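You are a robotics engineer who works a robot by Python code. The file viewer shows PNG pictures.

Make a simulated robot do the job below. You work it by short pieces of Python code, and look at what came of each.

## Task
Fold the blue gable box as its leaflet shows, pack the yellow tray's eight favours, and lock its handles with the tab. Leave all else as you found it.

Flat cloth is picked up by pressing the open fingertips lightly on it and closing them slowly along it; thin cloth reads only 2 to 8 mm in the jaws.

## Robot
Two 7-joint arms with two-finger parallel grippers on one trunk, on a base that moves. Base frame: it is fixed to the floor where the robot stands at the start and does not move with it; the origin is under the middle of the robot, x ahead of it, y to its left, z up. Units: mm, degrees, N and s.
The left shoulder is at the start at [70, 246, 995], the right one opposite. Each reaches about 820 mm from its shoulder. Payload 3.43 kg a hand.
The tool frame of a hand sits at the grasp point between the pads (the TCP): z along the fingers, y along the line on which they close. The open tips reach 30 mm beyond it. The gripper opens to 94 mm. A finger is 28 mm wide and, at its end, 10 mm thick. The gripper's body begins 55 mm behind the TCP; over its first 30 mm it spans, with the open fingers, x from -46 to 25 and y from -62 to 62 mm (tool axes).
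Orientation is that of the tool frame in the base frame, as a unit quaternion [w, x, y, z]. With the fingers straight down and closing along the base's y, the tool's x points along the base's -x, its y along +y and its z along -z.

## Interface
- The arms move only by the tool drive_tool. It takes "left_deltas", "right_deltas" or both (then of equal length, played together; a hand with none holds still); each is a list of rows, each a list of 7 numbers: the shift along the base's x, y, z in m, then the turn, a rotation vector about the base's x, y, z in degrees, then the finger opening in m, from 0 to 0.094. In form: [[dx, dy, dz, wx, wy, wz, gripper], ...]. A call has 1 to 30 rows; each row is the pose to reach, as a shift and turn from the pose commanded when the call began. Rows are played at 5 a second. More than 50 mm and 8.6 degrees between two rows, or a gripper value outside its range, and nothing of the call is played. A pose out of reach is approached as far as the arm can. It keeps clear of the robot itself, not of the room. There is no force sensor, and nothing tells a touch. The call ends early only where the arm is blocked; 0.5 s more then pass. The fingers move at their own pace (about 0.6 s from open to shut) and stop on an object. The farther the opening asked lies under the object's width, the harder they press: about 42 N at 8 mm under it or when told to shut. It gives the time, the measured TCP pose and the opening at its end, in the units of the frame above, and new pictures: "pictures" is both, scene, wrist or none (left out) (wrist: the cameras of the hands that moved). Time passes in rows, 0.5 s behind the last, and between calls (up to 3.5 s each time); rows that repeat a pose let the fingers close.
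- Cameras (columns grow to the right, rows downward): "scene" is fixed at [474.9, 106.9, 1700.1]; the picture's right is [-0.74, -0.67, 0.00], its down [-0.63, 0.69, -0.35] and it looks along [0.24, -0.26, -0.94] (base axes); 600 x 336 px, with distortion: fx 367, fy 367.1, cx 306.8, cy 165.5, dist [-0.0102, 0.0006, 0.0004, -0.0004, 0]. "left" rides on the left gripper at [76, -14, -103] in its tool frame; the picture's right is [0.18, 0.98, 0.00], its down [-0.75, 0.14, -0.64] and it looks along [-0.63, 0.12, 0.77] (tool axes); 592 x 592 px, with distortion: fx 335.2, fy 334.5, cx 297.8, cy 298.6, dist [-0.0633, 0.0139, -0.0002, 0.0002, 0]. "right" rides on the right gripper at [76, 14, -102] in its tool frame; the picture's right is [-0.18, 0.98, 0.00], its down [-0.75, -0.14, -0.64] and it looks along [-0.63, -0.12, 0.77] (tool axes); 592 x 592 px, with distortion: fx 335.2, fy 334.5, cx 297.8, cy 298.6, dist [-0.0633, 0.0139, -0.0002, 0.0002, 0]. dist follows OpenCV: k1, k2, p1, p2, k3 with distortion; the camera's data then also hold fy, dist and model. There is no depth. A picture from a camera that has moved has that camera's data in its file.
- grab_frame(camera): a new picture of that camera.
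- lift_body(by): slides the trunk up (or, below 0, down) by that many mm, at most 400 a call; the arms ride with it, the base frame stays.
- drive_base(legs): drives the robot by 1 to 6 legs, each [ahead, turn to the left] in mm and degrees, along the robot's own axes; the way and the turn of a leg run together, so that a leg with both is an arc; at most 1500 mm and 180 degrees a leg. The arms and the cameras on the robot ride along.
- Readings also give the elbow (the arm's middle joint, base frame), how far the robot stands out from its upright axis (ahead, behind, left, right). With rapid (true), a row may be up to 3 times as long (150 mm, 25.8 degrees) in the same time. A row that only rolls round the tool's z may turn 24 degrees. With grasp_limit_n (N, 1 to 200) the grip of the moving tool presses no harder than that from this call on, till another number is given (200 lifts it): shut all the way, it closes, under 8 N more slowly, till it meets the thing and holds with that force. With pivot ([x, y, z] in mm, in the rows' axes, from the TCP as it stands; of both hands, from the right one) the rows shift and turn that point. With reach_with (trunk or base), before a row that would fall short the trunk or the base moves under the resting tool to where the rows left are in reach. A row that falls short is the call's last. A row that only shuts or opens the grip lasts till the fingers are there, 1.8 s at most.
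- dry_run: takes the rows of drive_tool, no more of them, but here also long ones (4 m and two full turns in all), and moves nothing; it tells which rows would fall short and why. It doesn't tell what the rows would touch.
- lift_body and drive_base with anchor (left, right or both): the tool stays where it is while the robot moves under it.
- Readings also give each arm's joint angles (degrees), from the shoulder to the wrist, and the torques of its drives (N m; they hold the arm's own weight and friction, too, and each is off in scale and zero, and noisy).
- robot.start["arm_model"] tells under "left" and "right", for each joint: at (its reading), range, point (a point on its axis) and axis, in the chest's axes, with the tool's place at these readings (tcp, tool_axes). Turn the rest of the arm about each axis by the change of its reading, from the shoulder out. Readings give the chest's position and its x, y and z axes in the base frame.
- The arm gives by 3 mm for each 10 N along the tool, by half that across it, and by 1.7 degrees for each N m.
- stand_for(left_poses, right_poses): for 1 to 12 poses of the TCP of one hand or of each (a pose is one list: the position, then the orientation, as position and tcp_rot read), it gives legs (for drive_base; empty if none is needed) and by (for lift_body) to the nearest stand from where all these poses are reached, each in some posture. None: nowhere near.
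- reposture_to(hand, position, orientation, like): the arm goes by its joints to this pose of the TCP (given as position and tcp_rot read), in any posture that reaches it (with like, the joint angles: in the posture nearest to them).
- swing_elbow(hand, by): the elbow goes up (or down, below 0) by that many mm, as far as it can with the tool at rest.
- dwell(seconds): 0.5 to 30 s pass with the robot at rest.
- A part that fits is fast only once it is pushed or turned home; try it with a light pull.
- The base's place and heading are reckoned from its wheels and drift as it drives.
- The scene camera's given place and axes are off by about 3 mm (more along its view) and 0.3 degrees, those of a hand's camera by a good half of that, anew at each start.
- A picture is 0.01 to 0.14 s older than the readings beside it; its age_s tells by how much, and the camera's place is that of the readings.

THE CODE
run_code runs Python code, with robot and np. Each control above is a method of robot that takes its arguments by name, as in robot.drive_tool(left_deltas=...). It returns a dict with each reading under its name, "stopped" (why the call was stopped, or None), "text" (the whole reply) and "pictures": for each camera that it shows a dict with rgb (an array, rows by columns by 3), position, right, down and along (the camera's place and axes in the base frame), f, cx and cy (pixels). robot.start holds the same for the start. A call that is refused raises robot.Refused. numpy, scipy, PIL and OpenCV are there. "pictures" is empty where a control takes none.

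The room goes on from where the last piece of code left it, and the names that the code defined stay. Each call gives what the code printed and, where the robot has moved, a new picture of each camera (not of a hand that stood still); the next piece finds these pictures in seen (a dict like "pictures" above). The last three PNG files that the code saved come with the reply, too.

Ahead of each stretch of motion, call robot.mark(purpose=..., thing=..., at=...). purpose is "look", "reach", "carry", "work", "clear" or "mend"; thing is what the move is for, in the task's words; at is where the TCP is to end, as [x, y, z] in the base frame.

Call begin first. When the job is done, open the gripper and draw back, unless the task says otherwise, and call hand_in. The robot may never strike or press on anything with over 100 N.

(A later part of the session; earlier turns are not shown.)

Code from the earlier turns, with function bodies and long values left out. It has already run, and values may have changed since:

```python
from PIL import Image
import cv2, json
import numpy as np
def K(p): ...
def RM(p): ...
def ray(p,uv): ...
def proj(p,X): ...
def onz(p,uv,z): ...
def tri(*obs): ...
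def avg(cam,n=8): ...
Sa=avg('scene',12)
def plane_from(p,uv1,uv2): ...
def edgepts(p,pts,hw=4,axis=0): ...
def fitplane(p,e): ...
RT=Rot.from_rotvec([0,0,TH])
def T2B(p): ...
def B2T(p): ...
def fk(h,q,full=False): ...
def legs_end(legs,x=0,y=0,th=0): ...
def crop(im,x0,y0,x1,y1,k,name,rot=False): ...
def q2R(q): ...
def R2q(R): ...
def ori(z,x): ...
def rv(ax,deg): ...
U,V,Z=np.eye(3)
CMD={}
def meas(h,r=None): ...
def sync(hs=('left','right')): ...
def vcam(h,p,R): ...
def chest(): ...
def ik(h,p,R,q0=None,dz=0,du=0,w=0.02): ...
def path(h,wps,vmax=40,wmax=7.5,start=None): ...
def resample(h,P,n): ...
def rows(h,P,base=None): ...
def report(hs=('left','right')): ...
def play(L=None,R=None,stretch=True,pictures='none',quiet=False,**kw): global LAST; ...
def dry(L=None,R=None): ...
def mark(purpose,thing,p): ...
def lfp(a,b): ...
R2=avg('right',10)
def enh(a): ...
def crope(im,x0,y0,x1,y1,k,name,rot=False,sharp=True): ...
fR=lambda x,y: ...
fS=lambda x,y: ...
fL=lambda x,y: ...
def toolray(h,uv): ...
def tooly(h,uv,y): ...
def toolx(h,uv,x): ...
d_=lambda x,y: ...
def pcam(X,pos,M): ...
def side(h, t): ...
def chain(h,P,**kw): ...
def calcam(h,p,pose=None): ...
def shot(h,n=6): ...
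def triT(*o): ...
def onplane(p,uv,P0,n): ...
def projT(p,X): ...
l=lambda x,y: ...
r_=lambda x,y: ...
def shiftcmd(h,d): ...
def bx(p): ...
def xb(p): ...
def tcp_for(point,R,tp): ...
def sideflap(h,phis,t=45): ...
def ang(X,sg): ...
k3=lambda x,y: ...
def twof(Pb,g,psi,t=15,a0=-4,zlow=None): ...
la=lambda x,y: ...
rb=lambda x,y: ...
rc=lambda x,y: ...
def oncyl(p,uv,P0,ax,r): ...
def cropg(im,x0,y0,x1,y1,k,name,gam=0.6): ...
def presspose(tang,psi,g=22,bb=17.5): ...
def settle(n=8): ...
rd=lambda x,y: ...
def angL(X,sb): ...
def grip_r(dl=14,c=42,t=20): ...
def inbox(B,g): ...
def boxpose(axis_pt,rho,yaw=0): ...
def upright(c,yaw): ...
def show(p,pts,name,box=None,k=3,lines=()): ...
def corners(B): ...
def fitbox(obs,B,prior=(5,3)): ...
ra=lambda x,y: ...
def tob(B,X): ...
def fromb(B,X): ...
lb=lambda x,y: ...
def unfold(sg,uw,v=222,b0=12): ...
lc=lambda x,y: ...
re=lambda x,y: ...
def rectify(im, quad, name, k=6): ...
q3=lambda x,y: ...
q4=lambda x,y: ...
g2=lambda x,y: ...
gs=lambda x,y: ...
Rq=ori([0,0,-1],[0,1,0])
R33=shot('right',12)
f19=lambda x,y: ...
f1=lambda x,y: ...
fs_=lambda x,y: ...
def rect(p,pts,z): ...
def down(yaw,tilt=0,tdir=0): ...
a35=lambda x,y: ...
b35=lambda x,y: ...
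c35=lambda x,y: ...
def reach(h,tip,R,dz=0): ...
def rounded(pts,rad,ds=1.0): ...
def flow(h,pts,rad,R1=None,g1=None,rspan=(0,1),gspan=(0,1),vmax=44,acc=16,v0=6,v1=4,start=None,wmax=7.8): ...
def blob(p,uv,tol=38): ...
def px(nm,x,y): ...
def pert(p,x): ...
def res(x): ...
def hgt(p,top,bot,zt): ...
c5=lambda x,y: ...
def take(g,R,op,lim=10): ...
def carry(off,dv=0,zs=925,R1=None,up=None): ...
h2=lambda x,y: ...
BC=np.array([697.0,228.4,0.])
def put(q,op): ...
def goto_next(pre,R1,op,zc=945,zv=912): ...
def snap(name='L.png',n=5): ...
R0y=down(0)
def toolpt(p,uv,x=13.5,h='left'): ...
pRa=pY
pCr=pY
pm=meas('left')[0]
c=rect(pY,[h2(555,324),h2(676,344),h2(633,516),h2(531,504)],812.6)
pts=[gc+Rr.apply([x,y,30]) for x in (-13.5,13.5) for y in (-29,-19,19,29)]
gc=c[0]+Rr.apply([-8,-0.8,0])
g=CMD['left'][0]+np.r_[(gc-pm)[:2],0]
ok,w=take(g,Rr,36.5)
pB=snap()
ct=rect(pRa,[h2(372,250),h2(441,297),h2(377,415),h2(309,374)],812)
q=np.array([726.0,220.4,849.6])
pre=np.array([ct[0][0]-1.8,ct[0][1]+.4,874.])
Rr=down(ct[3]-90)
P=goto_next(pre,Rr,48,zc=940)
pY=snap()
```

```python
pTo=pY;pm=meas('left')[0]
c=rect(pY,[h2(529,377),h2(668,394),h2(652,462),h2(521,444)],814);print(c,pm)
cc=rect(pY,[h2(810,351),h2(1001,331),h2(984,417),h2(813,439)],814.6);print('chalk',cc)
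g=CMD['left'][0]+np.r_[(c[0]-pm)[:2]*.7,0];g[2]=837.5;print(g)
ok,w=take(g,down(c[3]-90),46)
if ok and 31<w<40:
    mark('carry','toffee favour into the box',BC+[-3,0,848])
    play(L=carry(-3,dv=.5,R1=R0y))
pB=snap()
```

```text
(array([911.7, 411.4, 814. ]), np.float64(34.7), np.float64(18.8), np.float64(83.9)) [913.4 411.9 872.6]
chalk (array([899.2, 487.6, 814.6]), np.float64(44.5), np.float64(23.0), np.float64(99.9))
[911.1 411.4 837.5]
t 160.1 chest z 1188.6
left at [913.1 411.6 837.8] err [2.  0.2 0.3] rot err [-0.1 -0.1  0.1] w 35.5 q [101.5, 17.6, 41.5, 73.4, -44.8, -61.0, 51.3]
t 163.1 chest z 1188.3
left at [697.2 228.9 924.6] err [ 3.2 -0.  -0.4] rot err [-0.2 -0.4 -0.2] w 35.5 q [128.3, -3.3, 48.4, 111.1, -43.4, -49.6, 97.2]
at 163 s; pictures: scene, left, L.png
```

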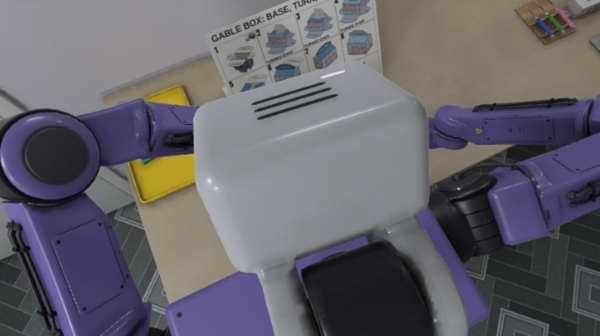

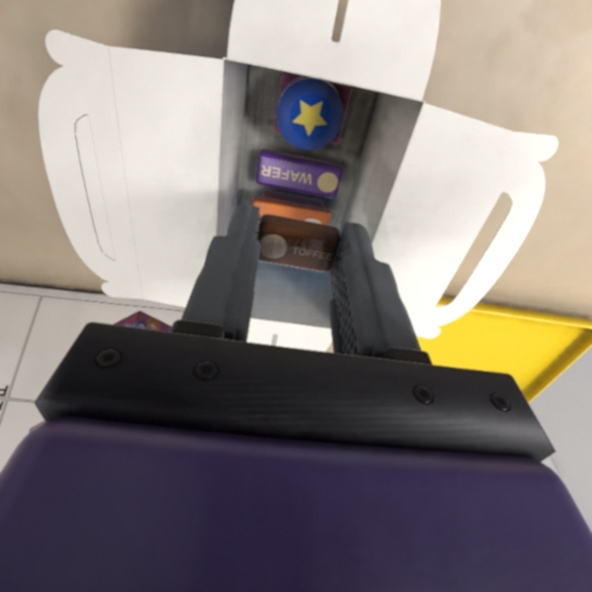

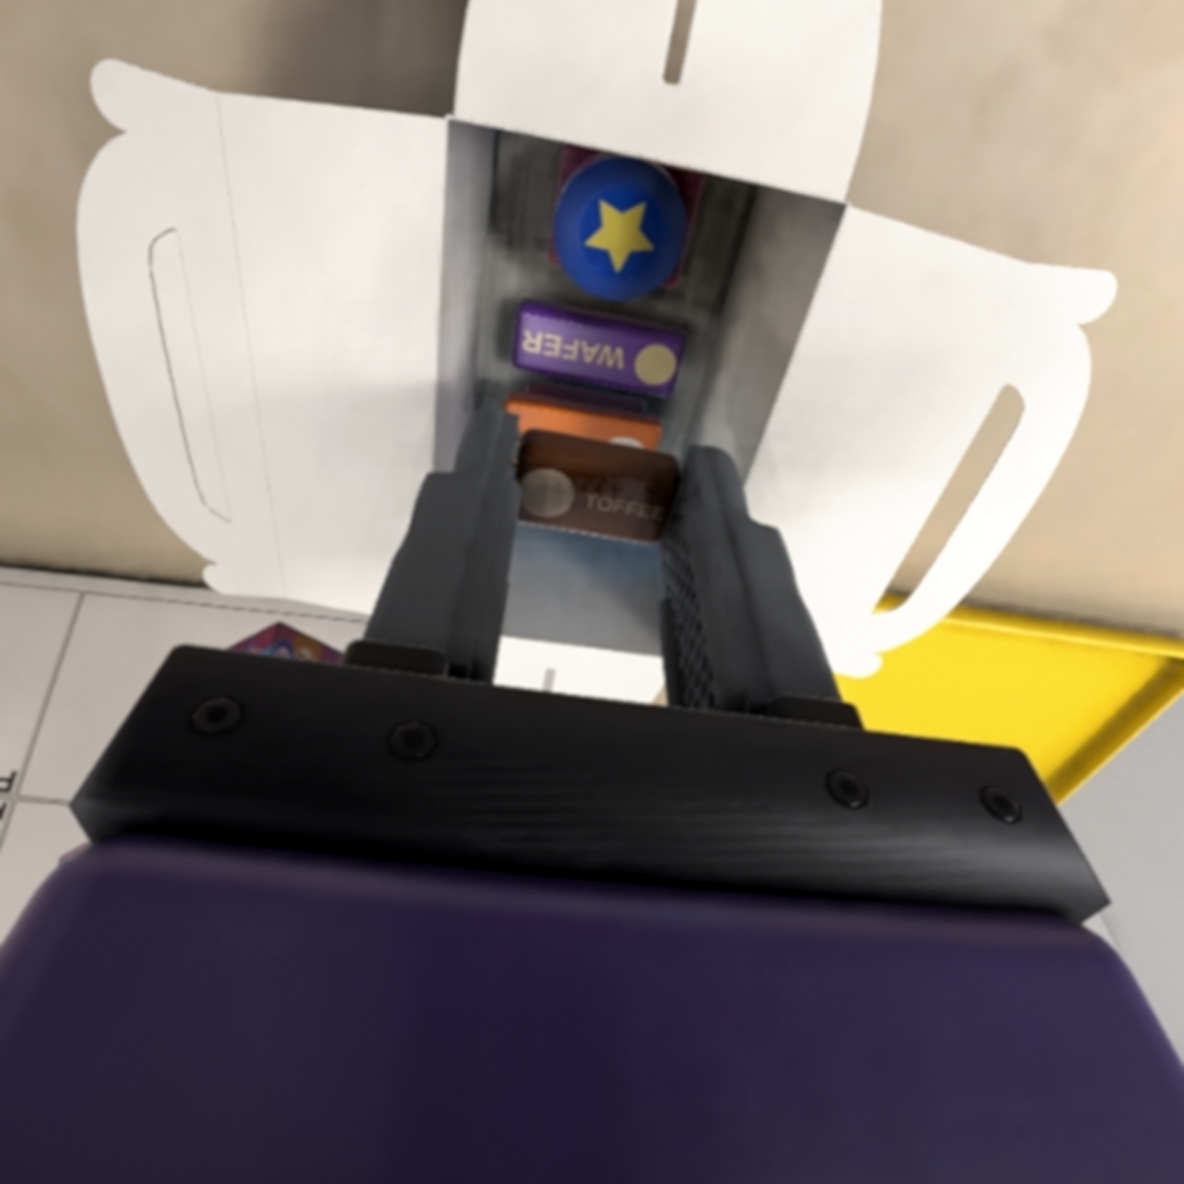

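```python
pm=meas('left')[0];print('hand',pm);pTop=pB
for nm,u,z in [('rim',(448,119),878),('rim',(847,205),878),('wafer',(520,303),810),('wafer',(688,330),810),('wafer',(671,398),811),('wafer',(512,366),811),('yoyo',(613,300),826),('cray bottom edge',(560,398),816.5),('cray top edge',(560,411),825.5)]:
    print(nm,onplane(pB,h2(*u),[0,0,z],Z).round(1))
print(rect(pB,[h2(518,452),h2(680,476),h2(662,544),h2(512,520)],901))
```

```text
hand [697.2 228.9 924.6]
rim [636.  190.7 878. ]
rim [636.2 268.  878. ]
wafer [687.5 203.7 810. ]
wafer [686.4 256.9 810. ]
wafer [709.1 257.  811. ]
wafer [707.6 203.4 811. ]
yoyo [677.1 230.5 826. ]
cray bottom edge [713.3 220.2 816.5]
cray top edge [713.7 220.7 825.5]
(array([697.5, 228.8, 901. ]), np.float64(34.1), np.float64(17.4), np.float64(90.0))
at 163 s; pictures: none, as the robot has not moved
```

```python
q=np.array([693.4,229.0,848.8])
mark('carry','toffee favour into the box',q)
put(q,41)
pre=np.array([897.6,488.3,874.]);Rr=down(101-180)
P=goto_next(pre,Rr,38,zc=940)
mark('reach','chalk favour',pre-[0,0,37])
play(L=P)
pY=snap()
```

```text
t 164.9 chest z 1185.5
left at [694.7 227.9 847.8] err [ 1.3 -1.1 -1. ] rot err [-0.1 -0.1 -0.3] w 41.2 q [119.8, -11.0, 41.1, 106.3, -51.9, -39.9, 98.8]
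t 168.8 chest z 1185.4
left at [899.2 488.1 874.9] err [ 1.6 -0.2  0.9] rot err [-0.3  0.  -0.3] w 38.7 q [102.1, 36.6, 51.9, 83.5, -55.0, -71.7, -19.7]
at 169 s; pictures: scene, left, L.png
```

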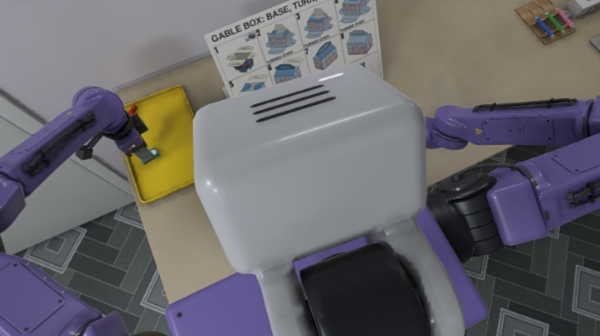

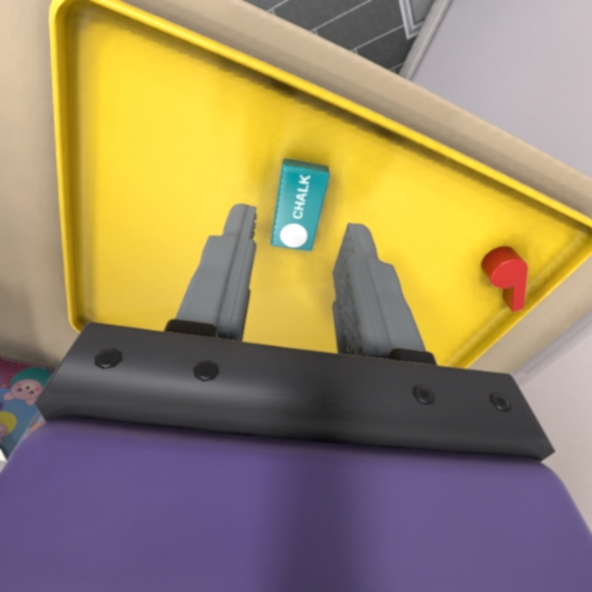

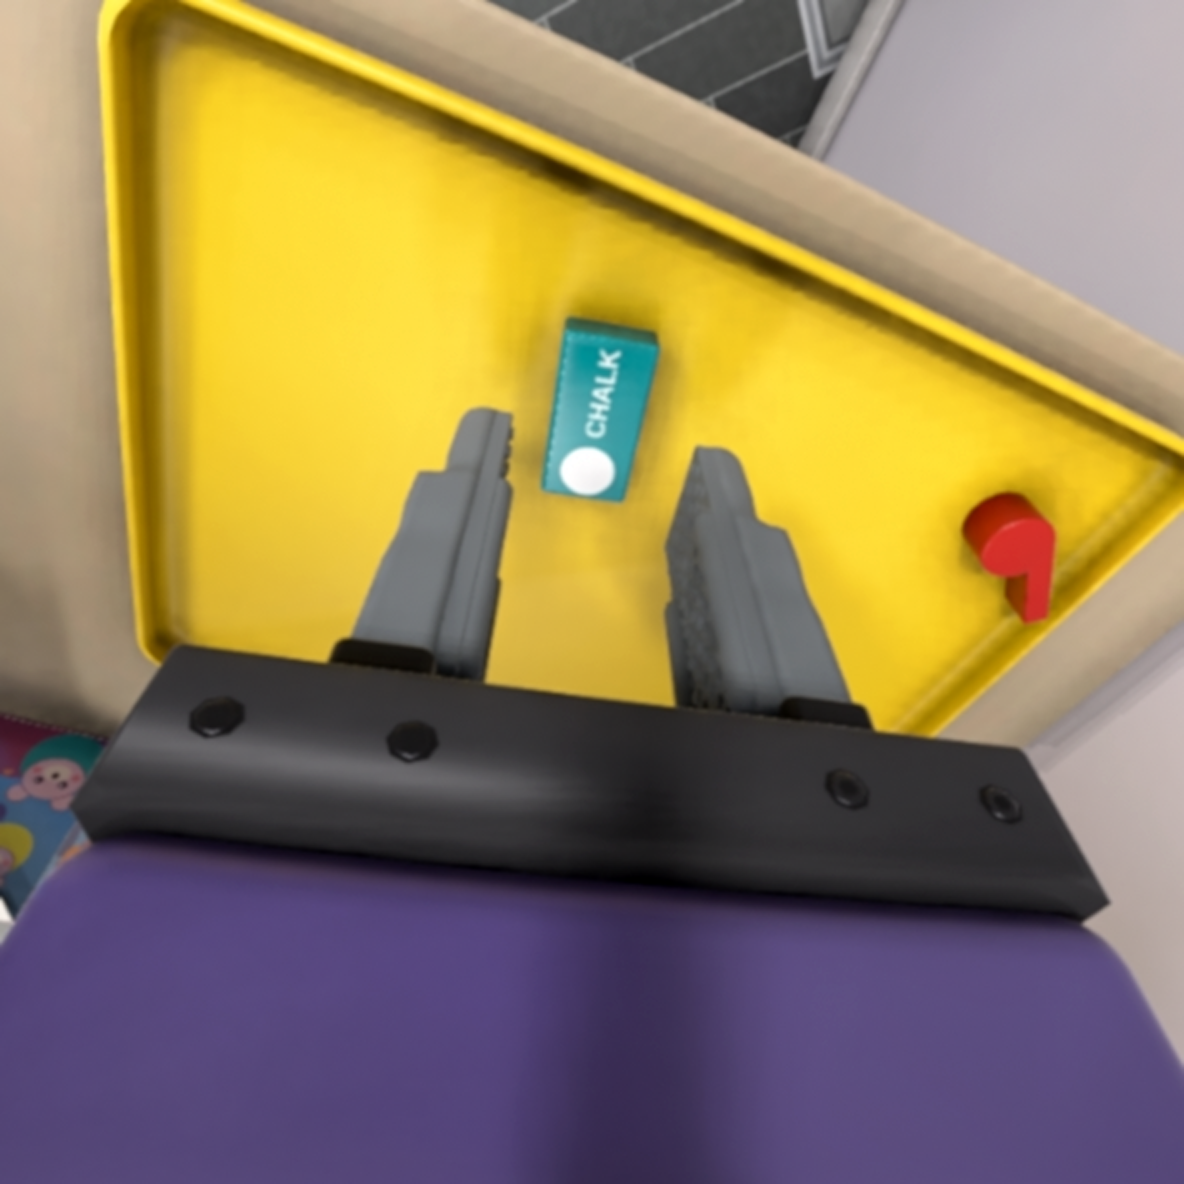

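```python
pCh=pY;pm=meas('left')[0]
c=rect(pY,[h2(565,331),h2(660,346),h2(624,502),h2(542,490)],814.8);print(c,pm)
g=CMD['left'][0]+np.r_[(c[0]-pm)[:2]*.7,0];g[2]=838.0;print(g)
ok,w=take(g,down(c[3]-180),35)
if ok and 19<w<28:
    mark('carry','chalk favour into the box',BC+[-1.5,0,861])
    play(L=carry(-1.5,R1=Rq))
pB=snap()
crope(pRa['rgb'],455,80,555,210,8,'a.png')
```

```text
(array([899.8, 488.2, 814.8]), np.float64(44.4), np.float64(23.0), np.float64(101.4)) [899.2 488.1 874.9]
[898.1 488.4 838. ]
t 171.0 chest z 1185.4
left at [900.2 489.3 836.7] err [ 2.1  0.9 -1.3] rot err [-0.3  0.  -0.1] w 23.4 q [98.0, 34.4, 50.7, 80.1, -56.9, -67.3, -21.2]
t 174.1 chest z 1186.5
left at [697.9 229.7 924.7] err [ 2.4  1.3 -0.3] rot err [-0.1  0.2  0.1] w 23.3 q [114.2, 7.3, 58.6, 110.8, -55.9, -66.4, 20.2]
at 174 s; pictures: scene, left, L.png, a.png
```

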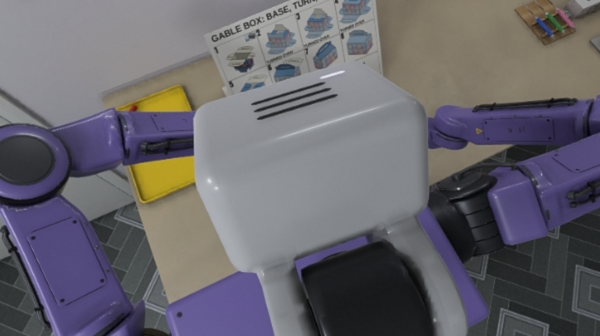

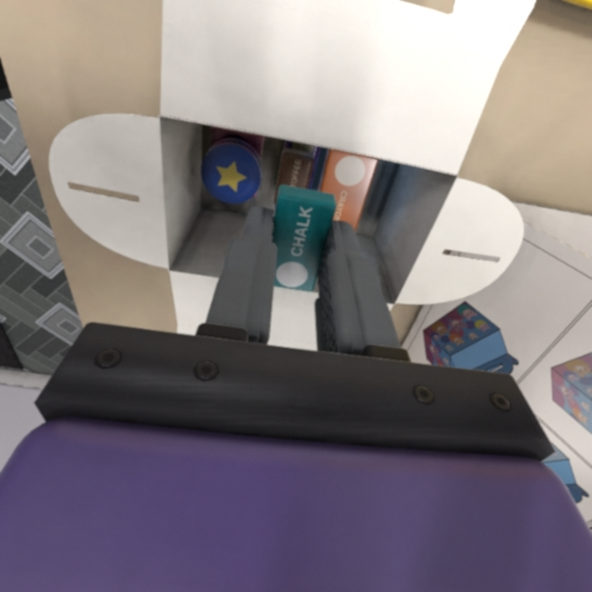

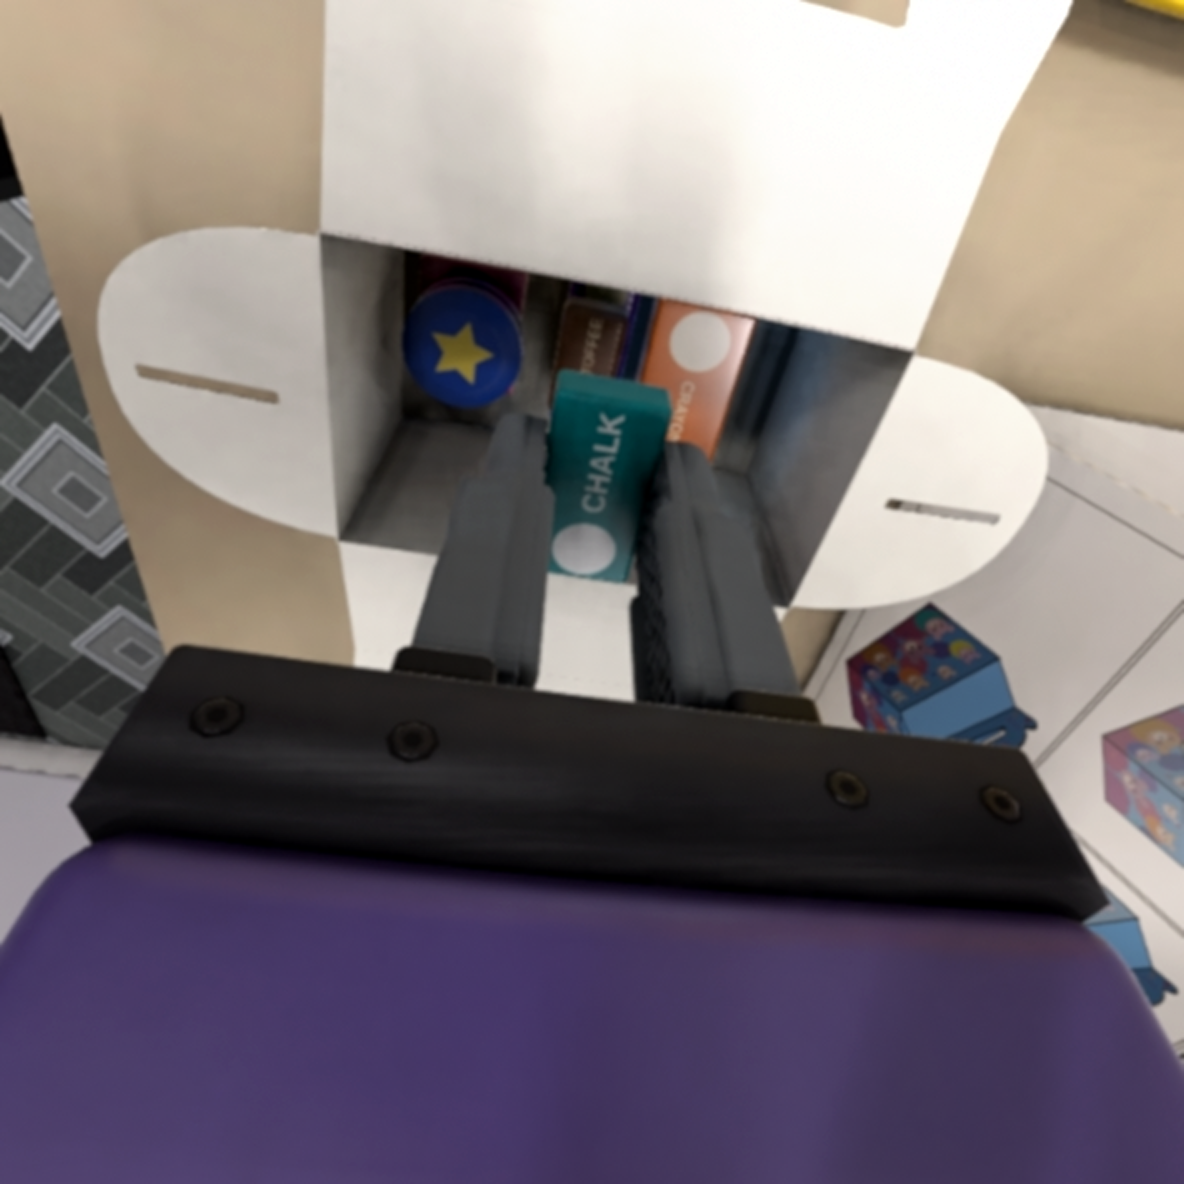

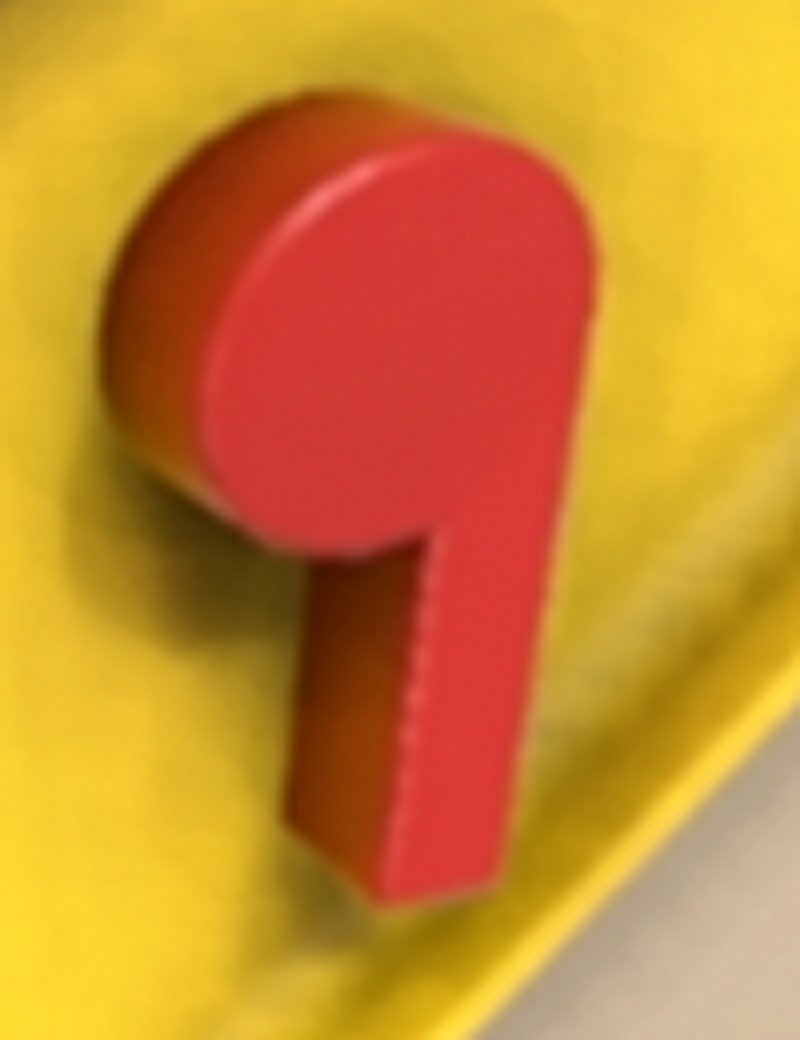

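```python
pm=meas('left')[0];print(rect(pB,[h2(322,234),h2(914,352),h2(789,607),h2(339,540)],878),pm)
print('toffee',onplane(pB,h2(562,310),[0,0,823],Z),onplane(pB,h2(628,320),[0,0,823],Z))
c8=lambda x,y:(455+(x+.5)/8-.5,80+(y+.5)/8-.5)
print('tip in',triT((pRa,c8(384,908)),(pCh,h2(1027,622))),triT((pRa,c8(384,908)),(pCr,h2(551,671))))
print('tip out',triT((pRa,c8(504,882)),(pCh,h2(1047,617))),triT((pRa,c8(504,882)),(pCr,h2(569,679))))
print(hgt(pRa,c8(384,908),c8(284,824),819))
zt=819
Q=np.array([onplane(pRa,c8(*u),[0,0,zt],Z) for u in [(450,133),(540,160),(598,260),(360,170),(270,240),(205,360),(215,480),(270,540),(350,555)]])
A=np.c_[2*Q[:,:2],np.ones(len(Q))];s=np.linalg.lstsq(A,(Q[:,:2]**2).sum(1),rcond=None)[0];print('circle',s[:2],np.sqrt(s[2]+s[0]**2+s[1]**2))
a=onplane(pRa,c8(592,320),[0,0,zt],Z);b=onplane(pRa,c8(504,882),[0,0,zt],Z);print(a,b,np.degrees(np.arctan2(*(a-b)[1::-1])),onplane(pRa,c8(384,908),[0,0,zt],Z))
print('rim',[onplane(pRa,c8(*u),[0,0,816],Z).round(1) for u in [(800,650),(430,1030)]])
```

```text
(array([699.2, 228.5, 878. ]), np.float64(128.0), np.float64(76.6), np.float64(179.8)) [697.9 229.7 924.7]
toffee [685.5 243.9 823. ] [705.1 244.6 823. ]
tip in (array([1056. ,  475.8,  816.9]), [0.2, 0.2]) (array([1067.9,  475.1,  801.8]), [0.6, 0.6])
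tip out (array([1060.2,  480.5,  817.8]), [0.2, 0.2]) (array([1074.5,  480.4,  800.8]), [0.5, 0.5])
(array([1054.1,  475.7,  819. ]), np.float64(13.7), np.float64(0.2))
circle [1029.5  498.1] 10.505678812511471
[1037.5  504.7  819. ] [1059.4  480.6  819. ] 132.2865687675718 [1054.1  475.7  819. ]
rim [array([1065.8,  499.3,  816. ]), array([1065.8,  471.3,  816. ])]
at 174 s; pictures: none, as the robot has not moved
```

```python
Rwh=down(-47.5,11,-40);st=np.array([np.cos(np.radians(-47.5)),np.sin(np.radians(-47.5)),0])
tipw=np.array([1030.2,498.2,809.5])+4*st-[1.8,0,0];gwh=tcp_for(tipw,Rwh,[0,0,30]);pre=gwh-Rwh.apply([0,0,36])
q=np.array([694.6,227.8,860.6])
print(robot.dry_run(left_deltas=rows('left',[(q,Rq,29),(q+[0,0,80],Rq,29),(pre+[0,0,50],Rwh,32),(pre,Rwh,32),(gwh,Rwh,32)]))['text'],reach('left',tipw,Rwh))
mark('carry','chalk favour into the box',q)
put(q,29)
P=goto_next(pre,Rwh,34,zc=940)
mark('reach','whistle favour',gwh)
play(L=P)
pY=snap()
```

```text
every row is in reach (0.0, [87, 17, 51, 37, -35, -65, -20])
t 175.5 chest z 1186.6
left at [694.6 227.5 859.9] err [-0.  -0.3 -0.7] rot err [-0.2  0.3  0.1] w 29.2 q [106.4, 3.5, 53.6, 106.9, -65.3, -60.8, 21.6]
t 179.4 chest z 1187.2
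left at [1021.5  503.1  874.3] err [-0.  -0.2  0. ] rot err [-0.1  0.1 -0.3] w 33.3 q [90.2, 22.7, 57.6, 44.2, -41.2, -68.5, -14.7]
at 179 s; pictures: scene, left, L.png
```

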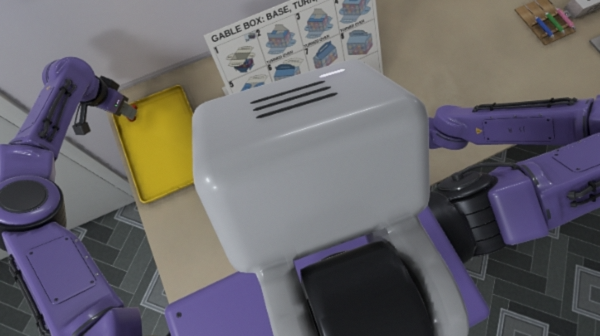

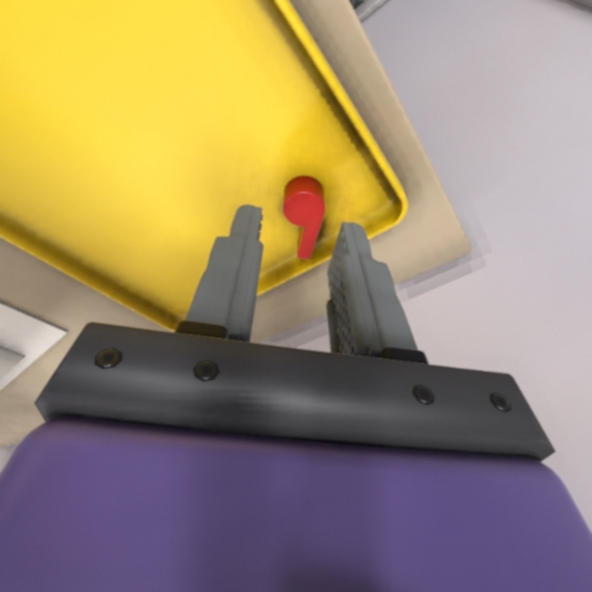

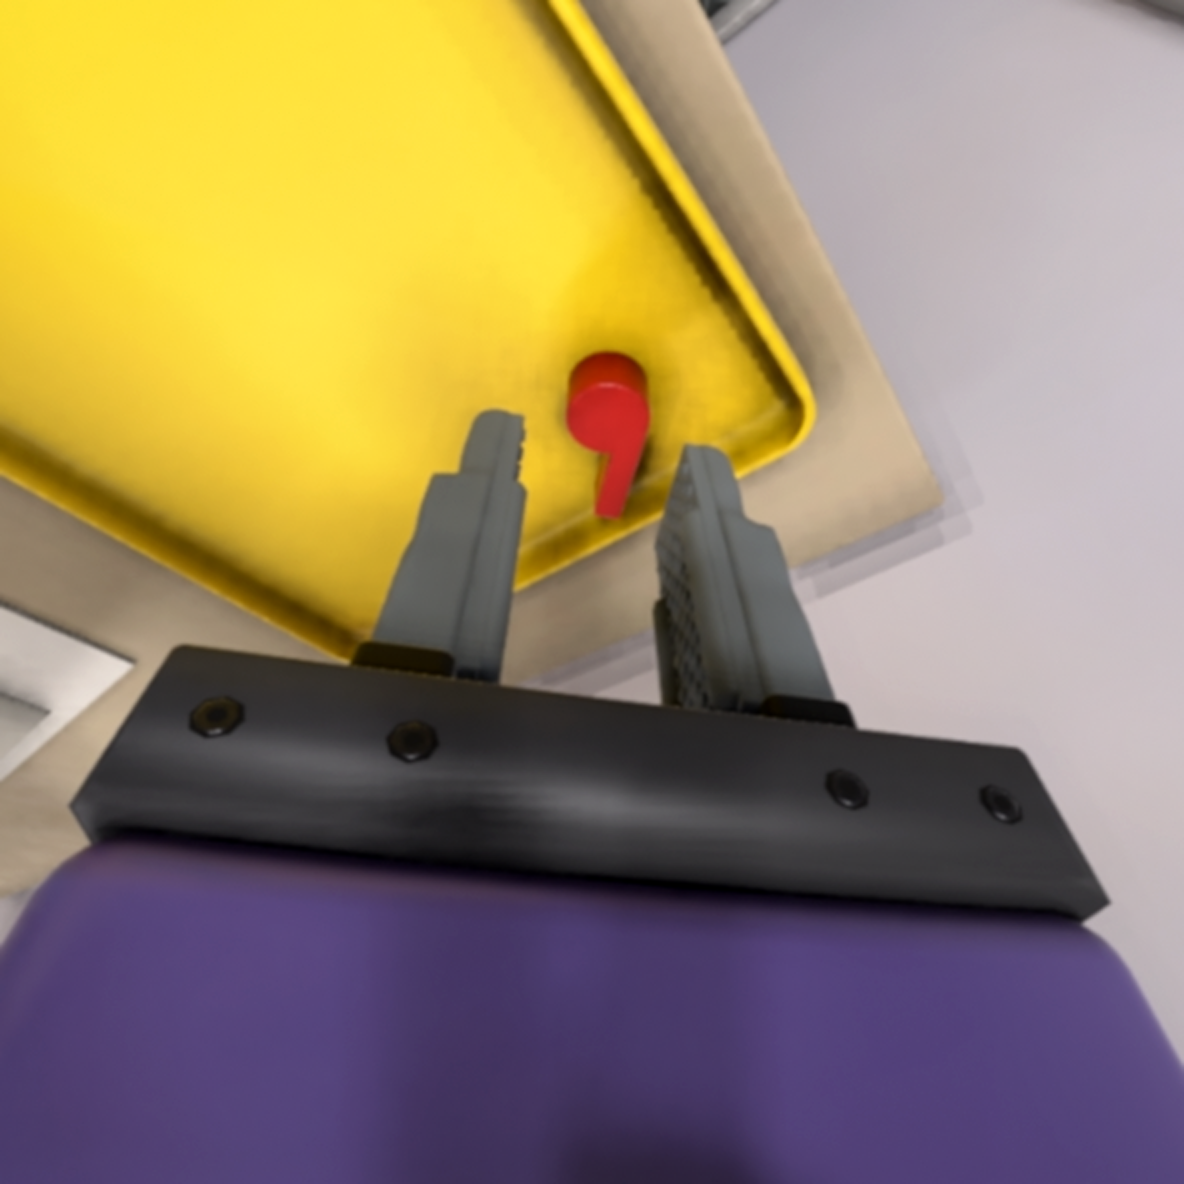

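```python
pm=meas('left')[0]
X=onplane(pY,h2(608,418),[0,0,817.5],Z);print(X,onplane(pY,h2(648,428),[0,0,817.5],Z),onplane(pY,h2(622,517),[0,0,817.5],Z))
tipw=np.r_[X[:2],809.3]+4*st-[1.0,0,0];gwh=tcp_for(tipw,Rwh,[0,0,30]);print(gwh)
ok,w=take(gwh,Rwh,30)
Rpl=down(-90,11,-90)
qw=tcp_for(BC+[-2,3.5,843.8],Rpl,[0,0,30]);print(qw)
if ok and 17<w<26:
    mark('carry','whistle favour into the box',qw)
    play(L=carry(-2,dv=qw[1]-BC[1]+2,R1=Rpl,up=np.array([-.15,.1,1])))
pB=snap()
```

```text
[1029.6  500.6  817.5] [1038.2  506.9  817.5] [1059.9  483.2  817.5]
[1026.9  501.3  838.7]
t 181.4 chest z 1187.1
left at [1028.4  501.7  837.9] err [ 1.5  0.4 -0.8] rot err [-0.1  0.3 -0.1] w 21.1 q [83.9, 17.5, 58.5, 33.4, -39.2, -67.9, -19.8]
[695.  237.6 873.2]
t 184.9 chest z 1185.7
left at [697.  240.5 924. ] err [ 2.   0.9 -1. ] rot err [ 0.  -0.  -0.1] w 21.1 q [112.1, 17.6, 58.3, 117.9, -66.5, -56.1, 17.0]
at 185 s; pictures: scene, left, L.png
```

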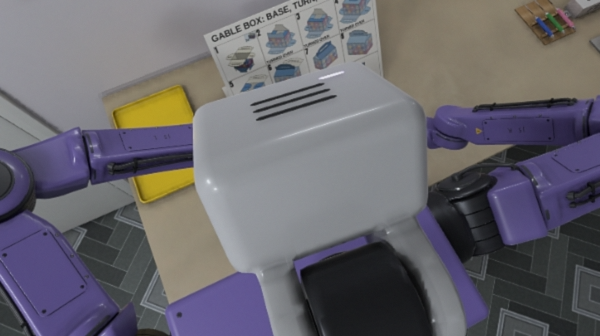

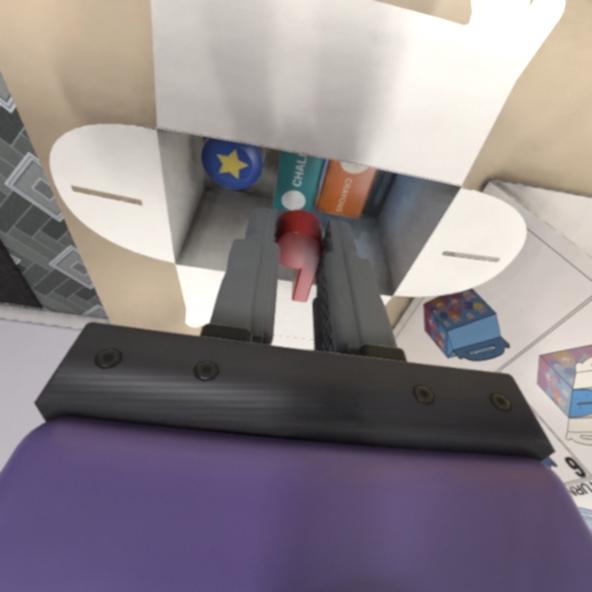

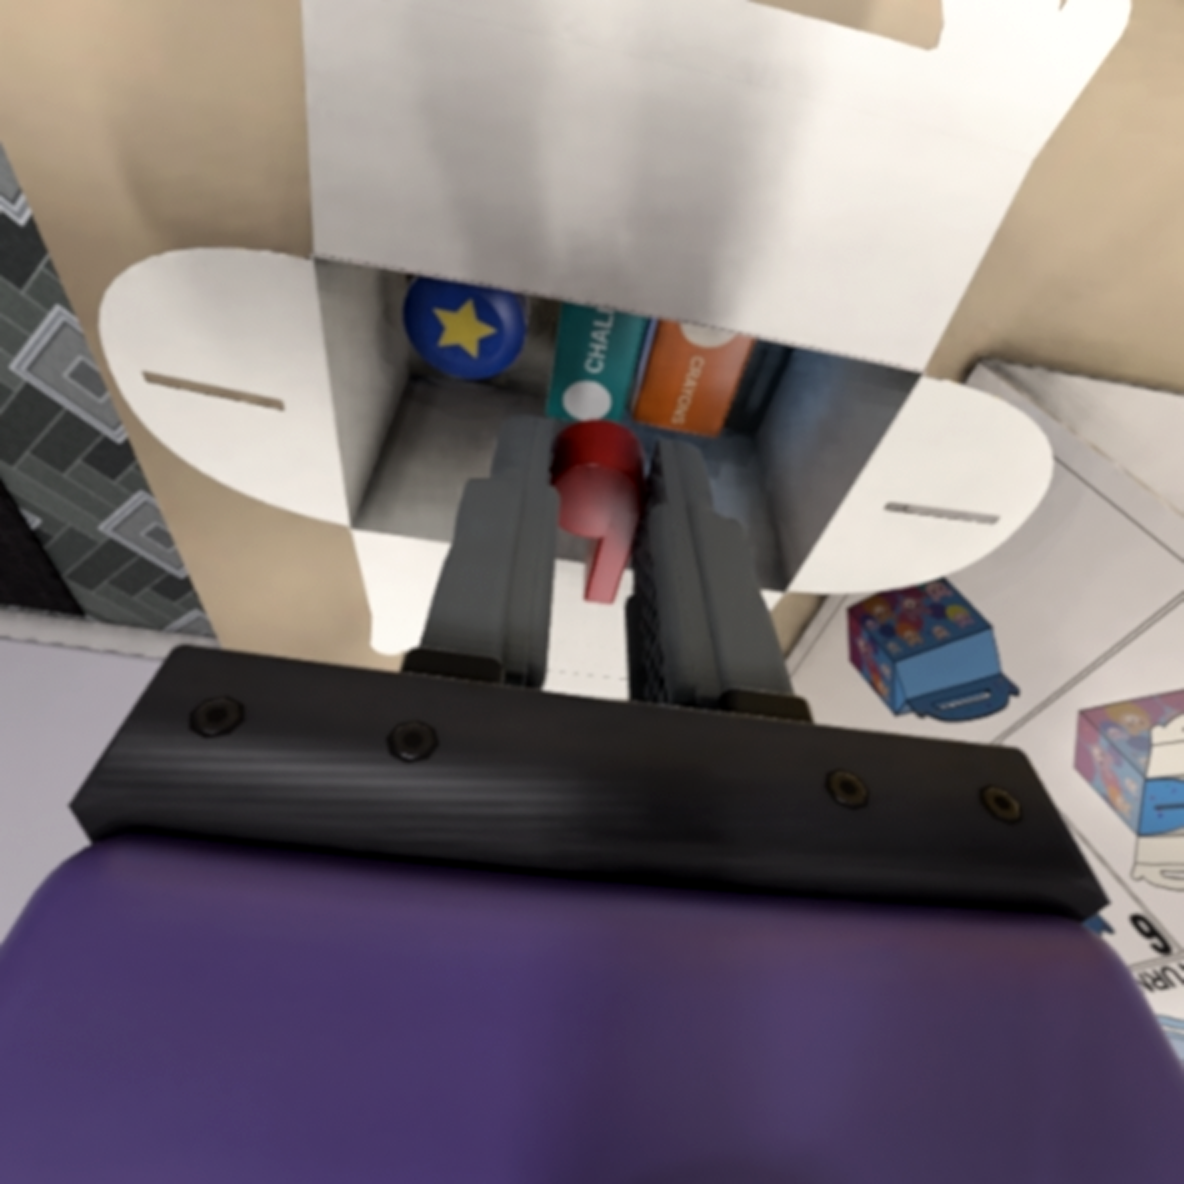

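```python
pm=meas('left')[0];print(rect(pB,[h2(315,258),h2(922,375),h2(787,591),h2(352,527)],878),pm)
ch=[onplane(pB,h2(*u),[0,0,837],Z) for u in [(562,305),(648,318),(545,415),(626,420)]];print(np.round(ch,1))
print('stem tip',onplane(pB,h2(600,602),[0,0,903],Z))
du=np.mean(ch,0)[0]-pm[0];print(du)
q=np.array([CMD['left'][0][0]+du+0.3,237.6,873.4])
mark('carry','whistle favour into the box',q)
put(q,27.5)
up=np.array([q[0],q[1]+6,935.])
mark('clear','packed favours',up)
play(L=flow('left',[up],[],None,None,vmax=30))
pFull=snap()
```

```text
(array([699.5, 228.7, 878. ]), np.float64(128.2), np.float64(75.7), np.float64(179.6)) [697.  240.5 924. ]
[[684.7 244.9 837. ]
 [707.9 245.7 837. ]
 [684.5 209.  837. ]
 [709.1 212.1 837. ]]
stem tip [704.2 203.9 903. ]
-0.3858044598687229
t 186.4 chest z 1184.6
left at [697.5 239.1 873. ] err [ 2.6  1.5 -0.4] rot err [-0.1  0.2 -0.1] w 27.4 q [106.3, 14.4, 54.4, 114.5, -74.6, -51.5, 18.3]
t 187.7 chest z 1185.6
left at [696.1 244.7 934.3] err [ 1.2  1.1 -0.7] rot err [-0.   0.1 -0.1] w 27.4 q [113.6, 18.8, 58.8, 119.0, -64.7, -56.9, 16.3]
at 188 s; pictures: scene, left, L.png
```

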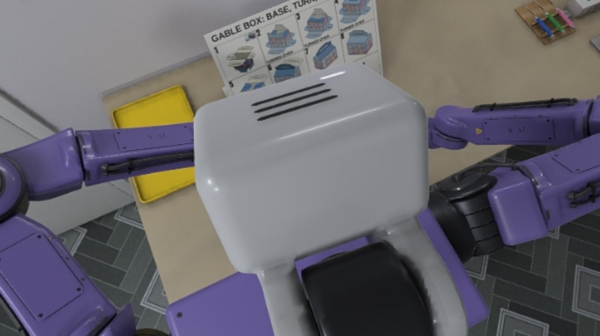

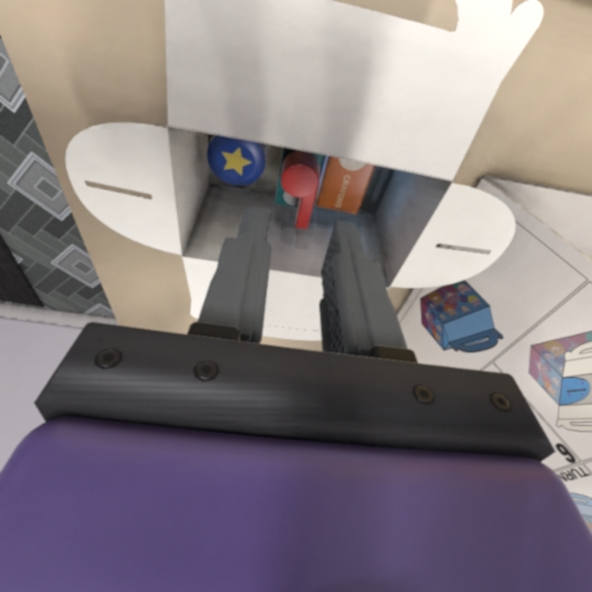

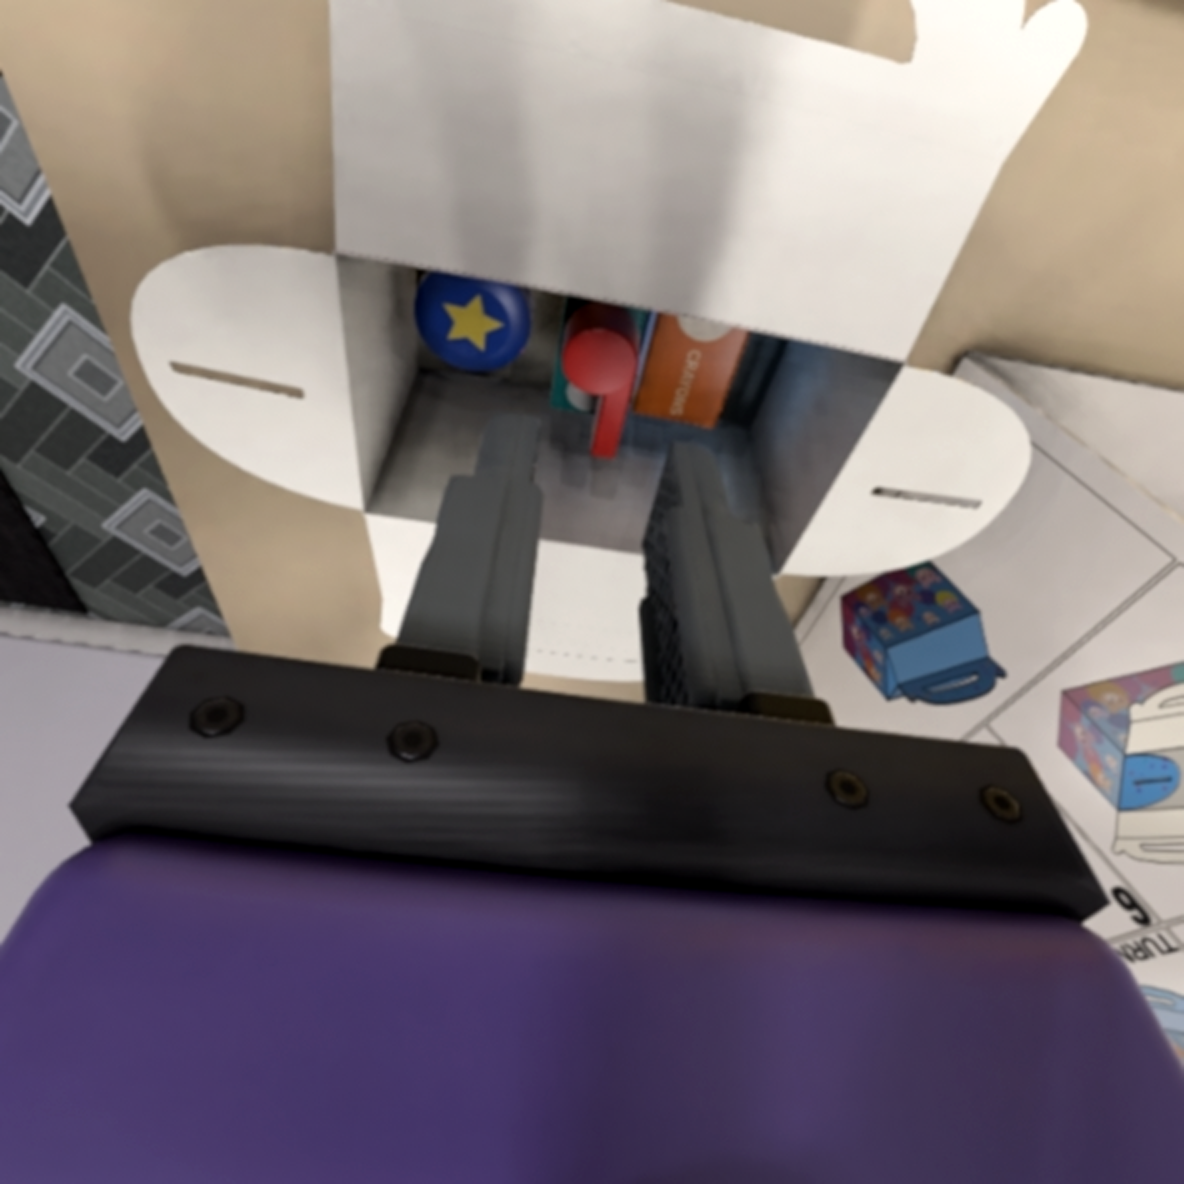

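```python
G=dict(globals())
for k,v in G.items():
    if isinstance(v,dict) and 'rgb' in v and 'position' in v:
        try:
            X=np.array([890,20,905.]);uv=projT(v,X)[0];o=B2T(v['position']);al=B2T(v['along'])
            if 0<uv[0]<v['rgb'].shape[1] and 0<uv[1]<v['rgb'].shape[0] and (X-o)@al>0: print(k,o.round(),uv.round(),round(np.linalg.norm(X-o)))
        except Exception as e: print(k,e)
import os,glob
print(sorted(glob.glob('*.png'),key=os.path.getmtime))
```

```text
S0 [ 402.  275. 1700.] [313.  72.] 967
R0 [ 283.    0. 1137.] [241. 479.] 650
Sa [ 402.  275. 1700.] [313.  72.] 967
R1 [ 494.  156. 1137.] [253. 424.] 478
S1 [ 402.  275. 1700.] [313.  72.] 967
R2 [ 595.   22. 1098.] [296.  42.] 352
S3 [ 402.  275. 1700.] [313.  72.] 967
pL [ 832.  500. 1076.] [276. 490.] 513
R2c [ 597.   22. 1101.] [298.  40.] 352
L32 [ 682.  290. 1037.] [467. 459.] 366
R33 [ 808.  -96. 1094.] [135. 338.] 236
L33 [ 682.  290. 1036.] [468. 460.] 365
L34 [ 682.  290. 1036.] [468. 460.] 365
L35 [ 832.  500. 1076.] [276. 490.] 513
pS [ 402.  275. 1700.] [313.  72.] 967
pW [975. 458. 974.] [ 46. 585.] 452
pLc [ 832.  501. 1076.] [275. 491.] 513
pWc [974. 459. 975.] [ 47. 583.] 452
pB [ 683.  333. 1008.] [448. 438.] 390
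pRa [935. 485. 974.] [ 30. 560.] 472
pCh [871. 560. 975.] [150. 584.] 545
pFull [ 682.  338. 1019.] [444. 430.] 396
['c.png', 'R.png', 'S.png', 't.png', 'b.png', 'a.png', 'L.png']
at 188 s; pictures: none, as the robot has not moved
```

```python
Image.fromarray(cv2.resize(enh(R2['rgb']),None,fx=2,fy=2,interpolation=cv2.INTER_CUBIC)).save('a.png')
Image.fromarray(cv2.resize(enh(R33['rgb']),None,fx=2,fy=2,interpolation=cv2.INTER_CUBIC)).save('b.png')
def flat(p,name,s0=-20,s1=330,k=3.2):
    n=np.array([50,0,85.]);n/=np.linalg.norm(n);O=np.array([890,0,905.])-n*110
    vs=np.arange(245,-200,-1/k);ss=np.arange(s1,s0,-1/k);Vv,Ss=np.meshgrid(vs,ss)
    X=O+Vv[...,None]*V+Ss[...,None]*n;uv=proj(p,RT.apply(X.reshape(-1,3))).reshape(*Vv.shape,2).astype(np.float32)
    Image.fromarray(cv2.remap(enh(p['rgb']),uv[...,0],uv[...,1],cv2.INTER_CUBIC)).save(name)
flat(Sa,'c.png')
```

```text
at 188 s; pictures: a.png, b.png, c.png
```

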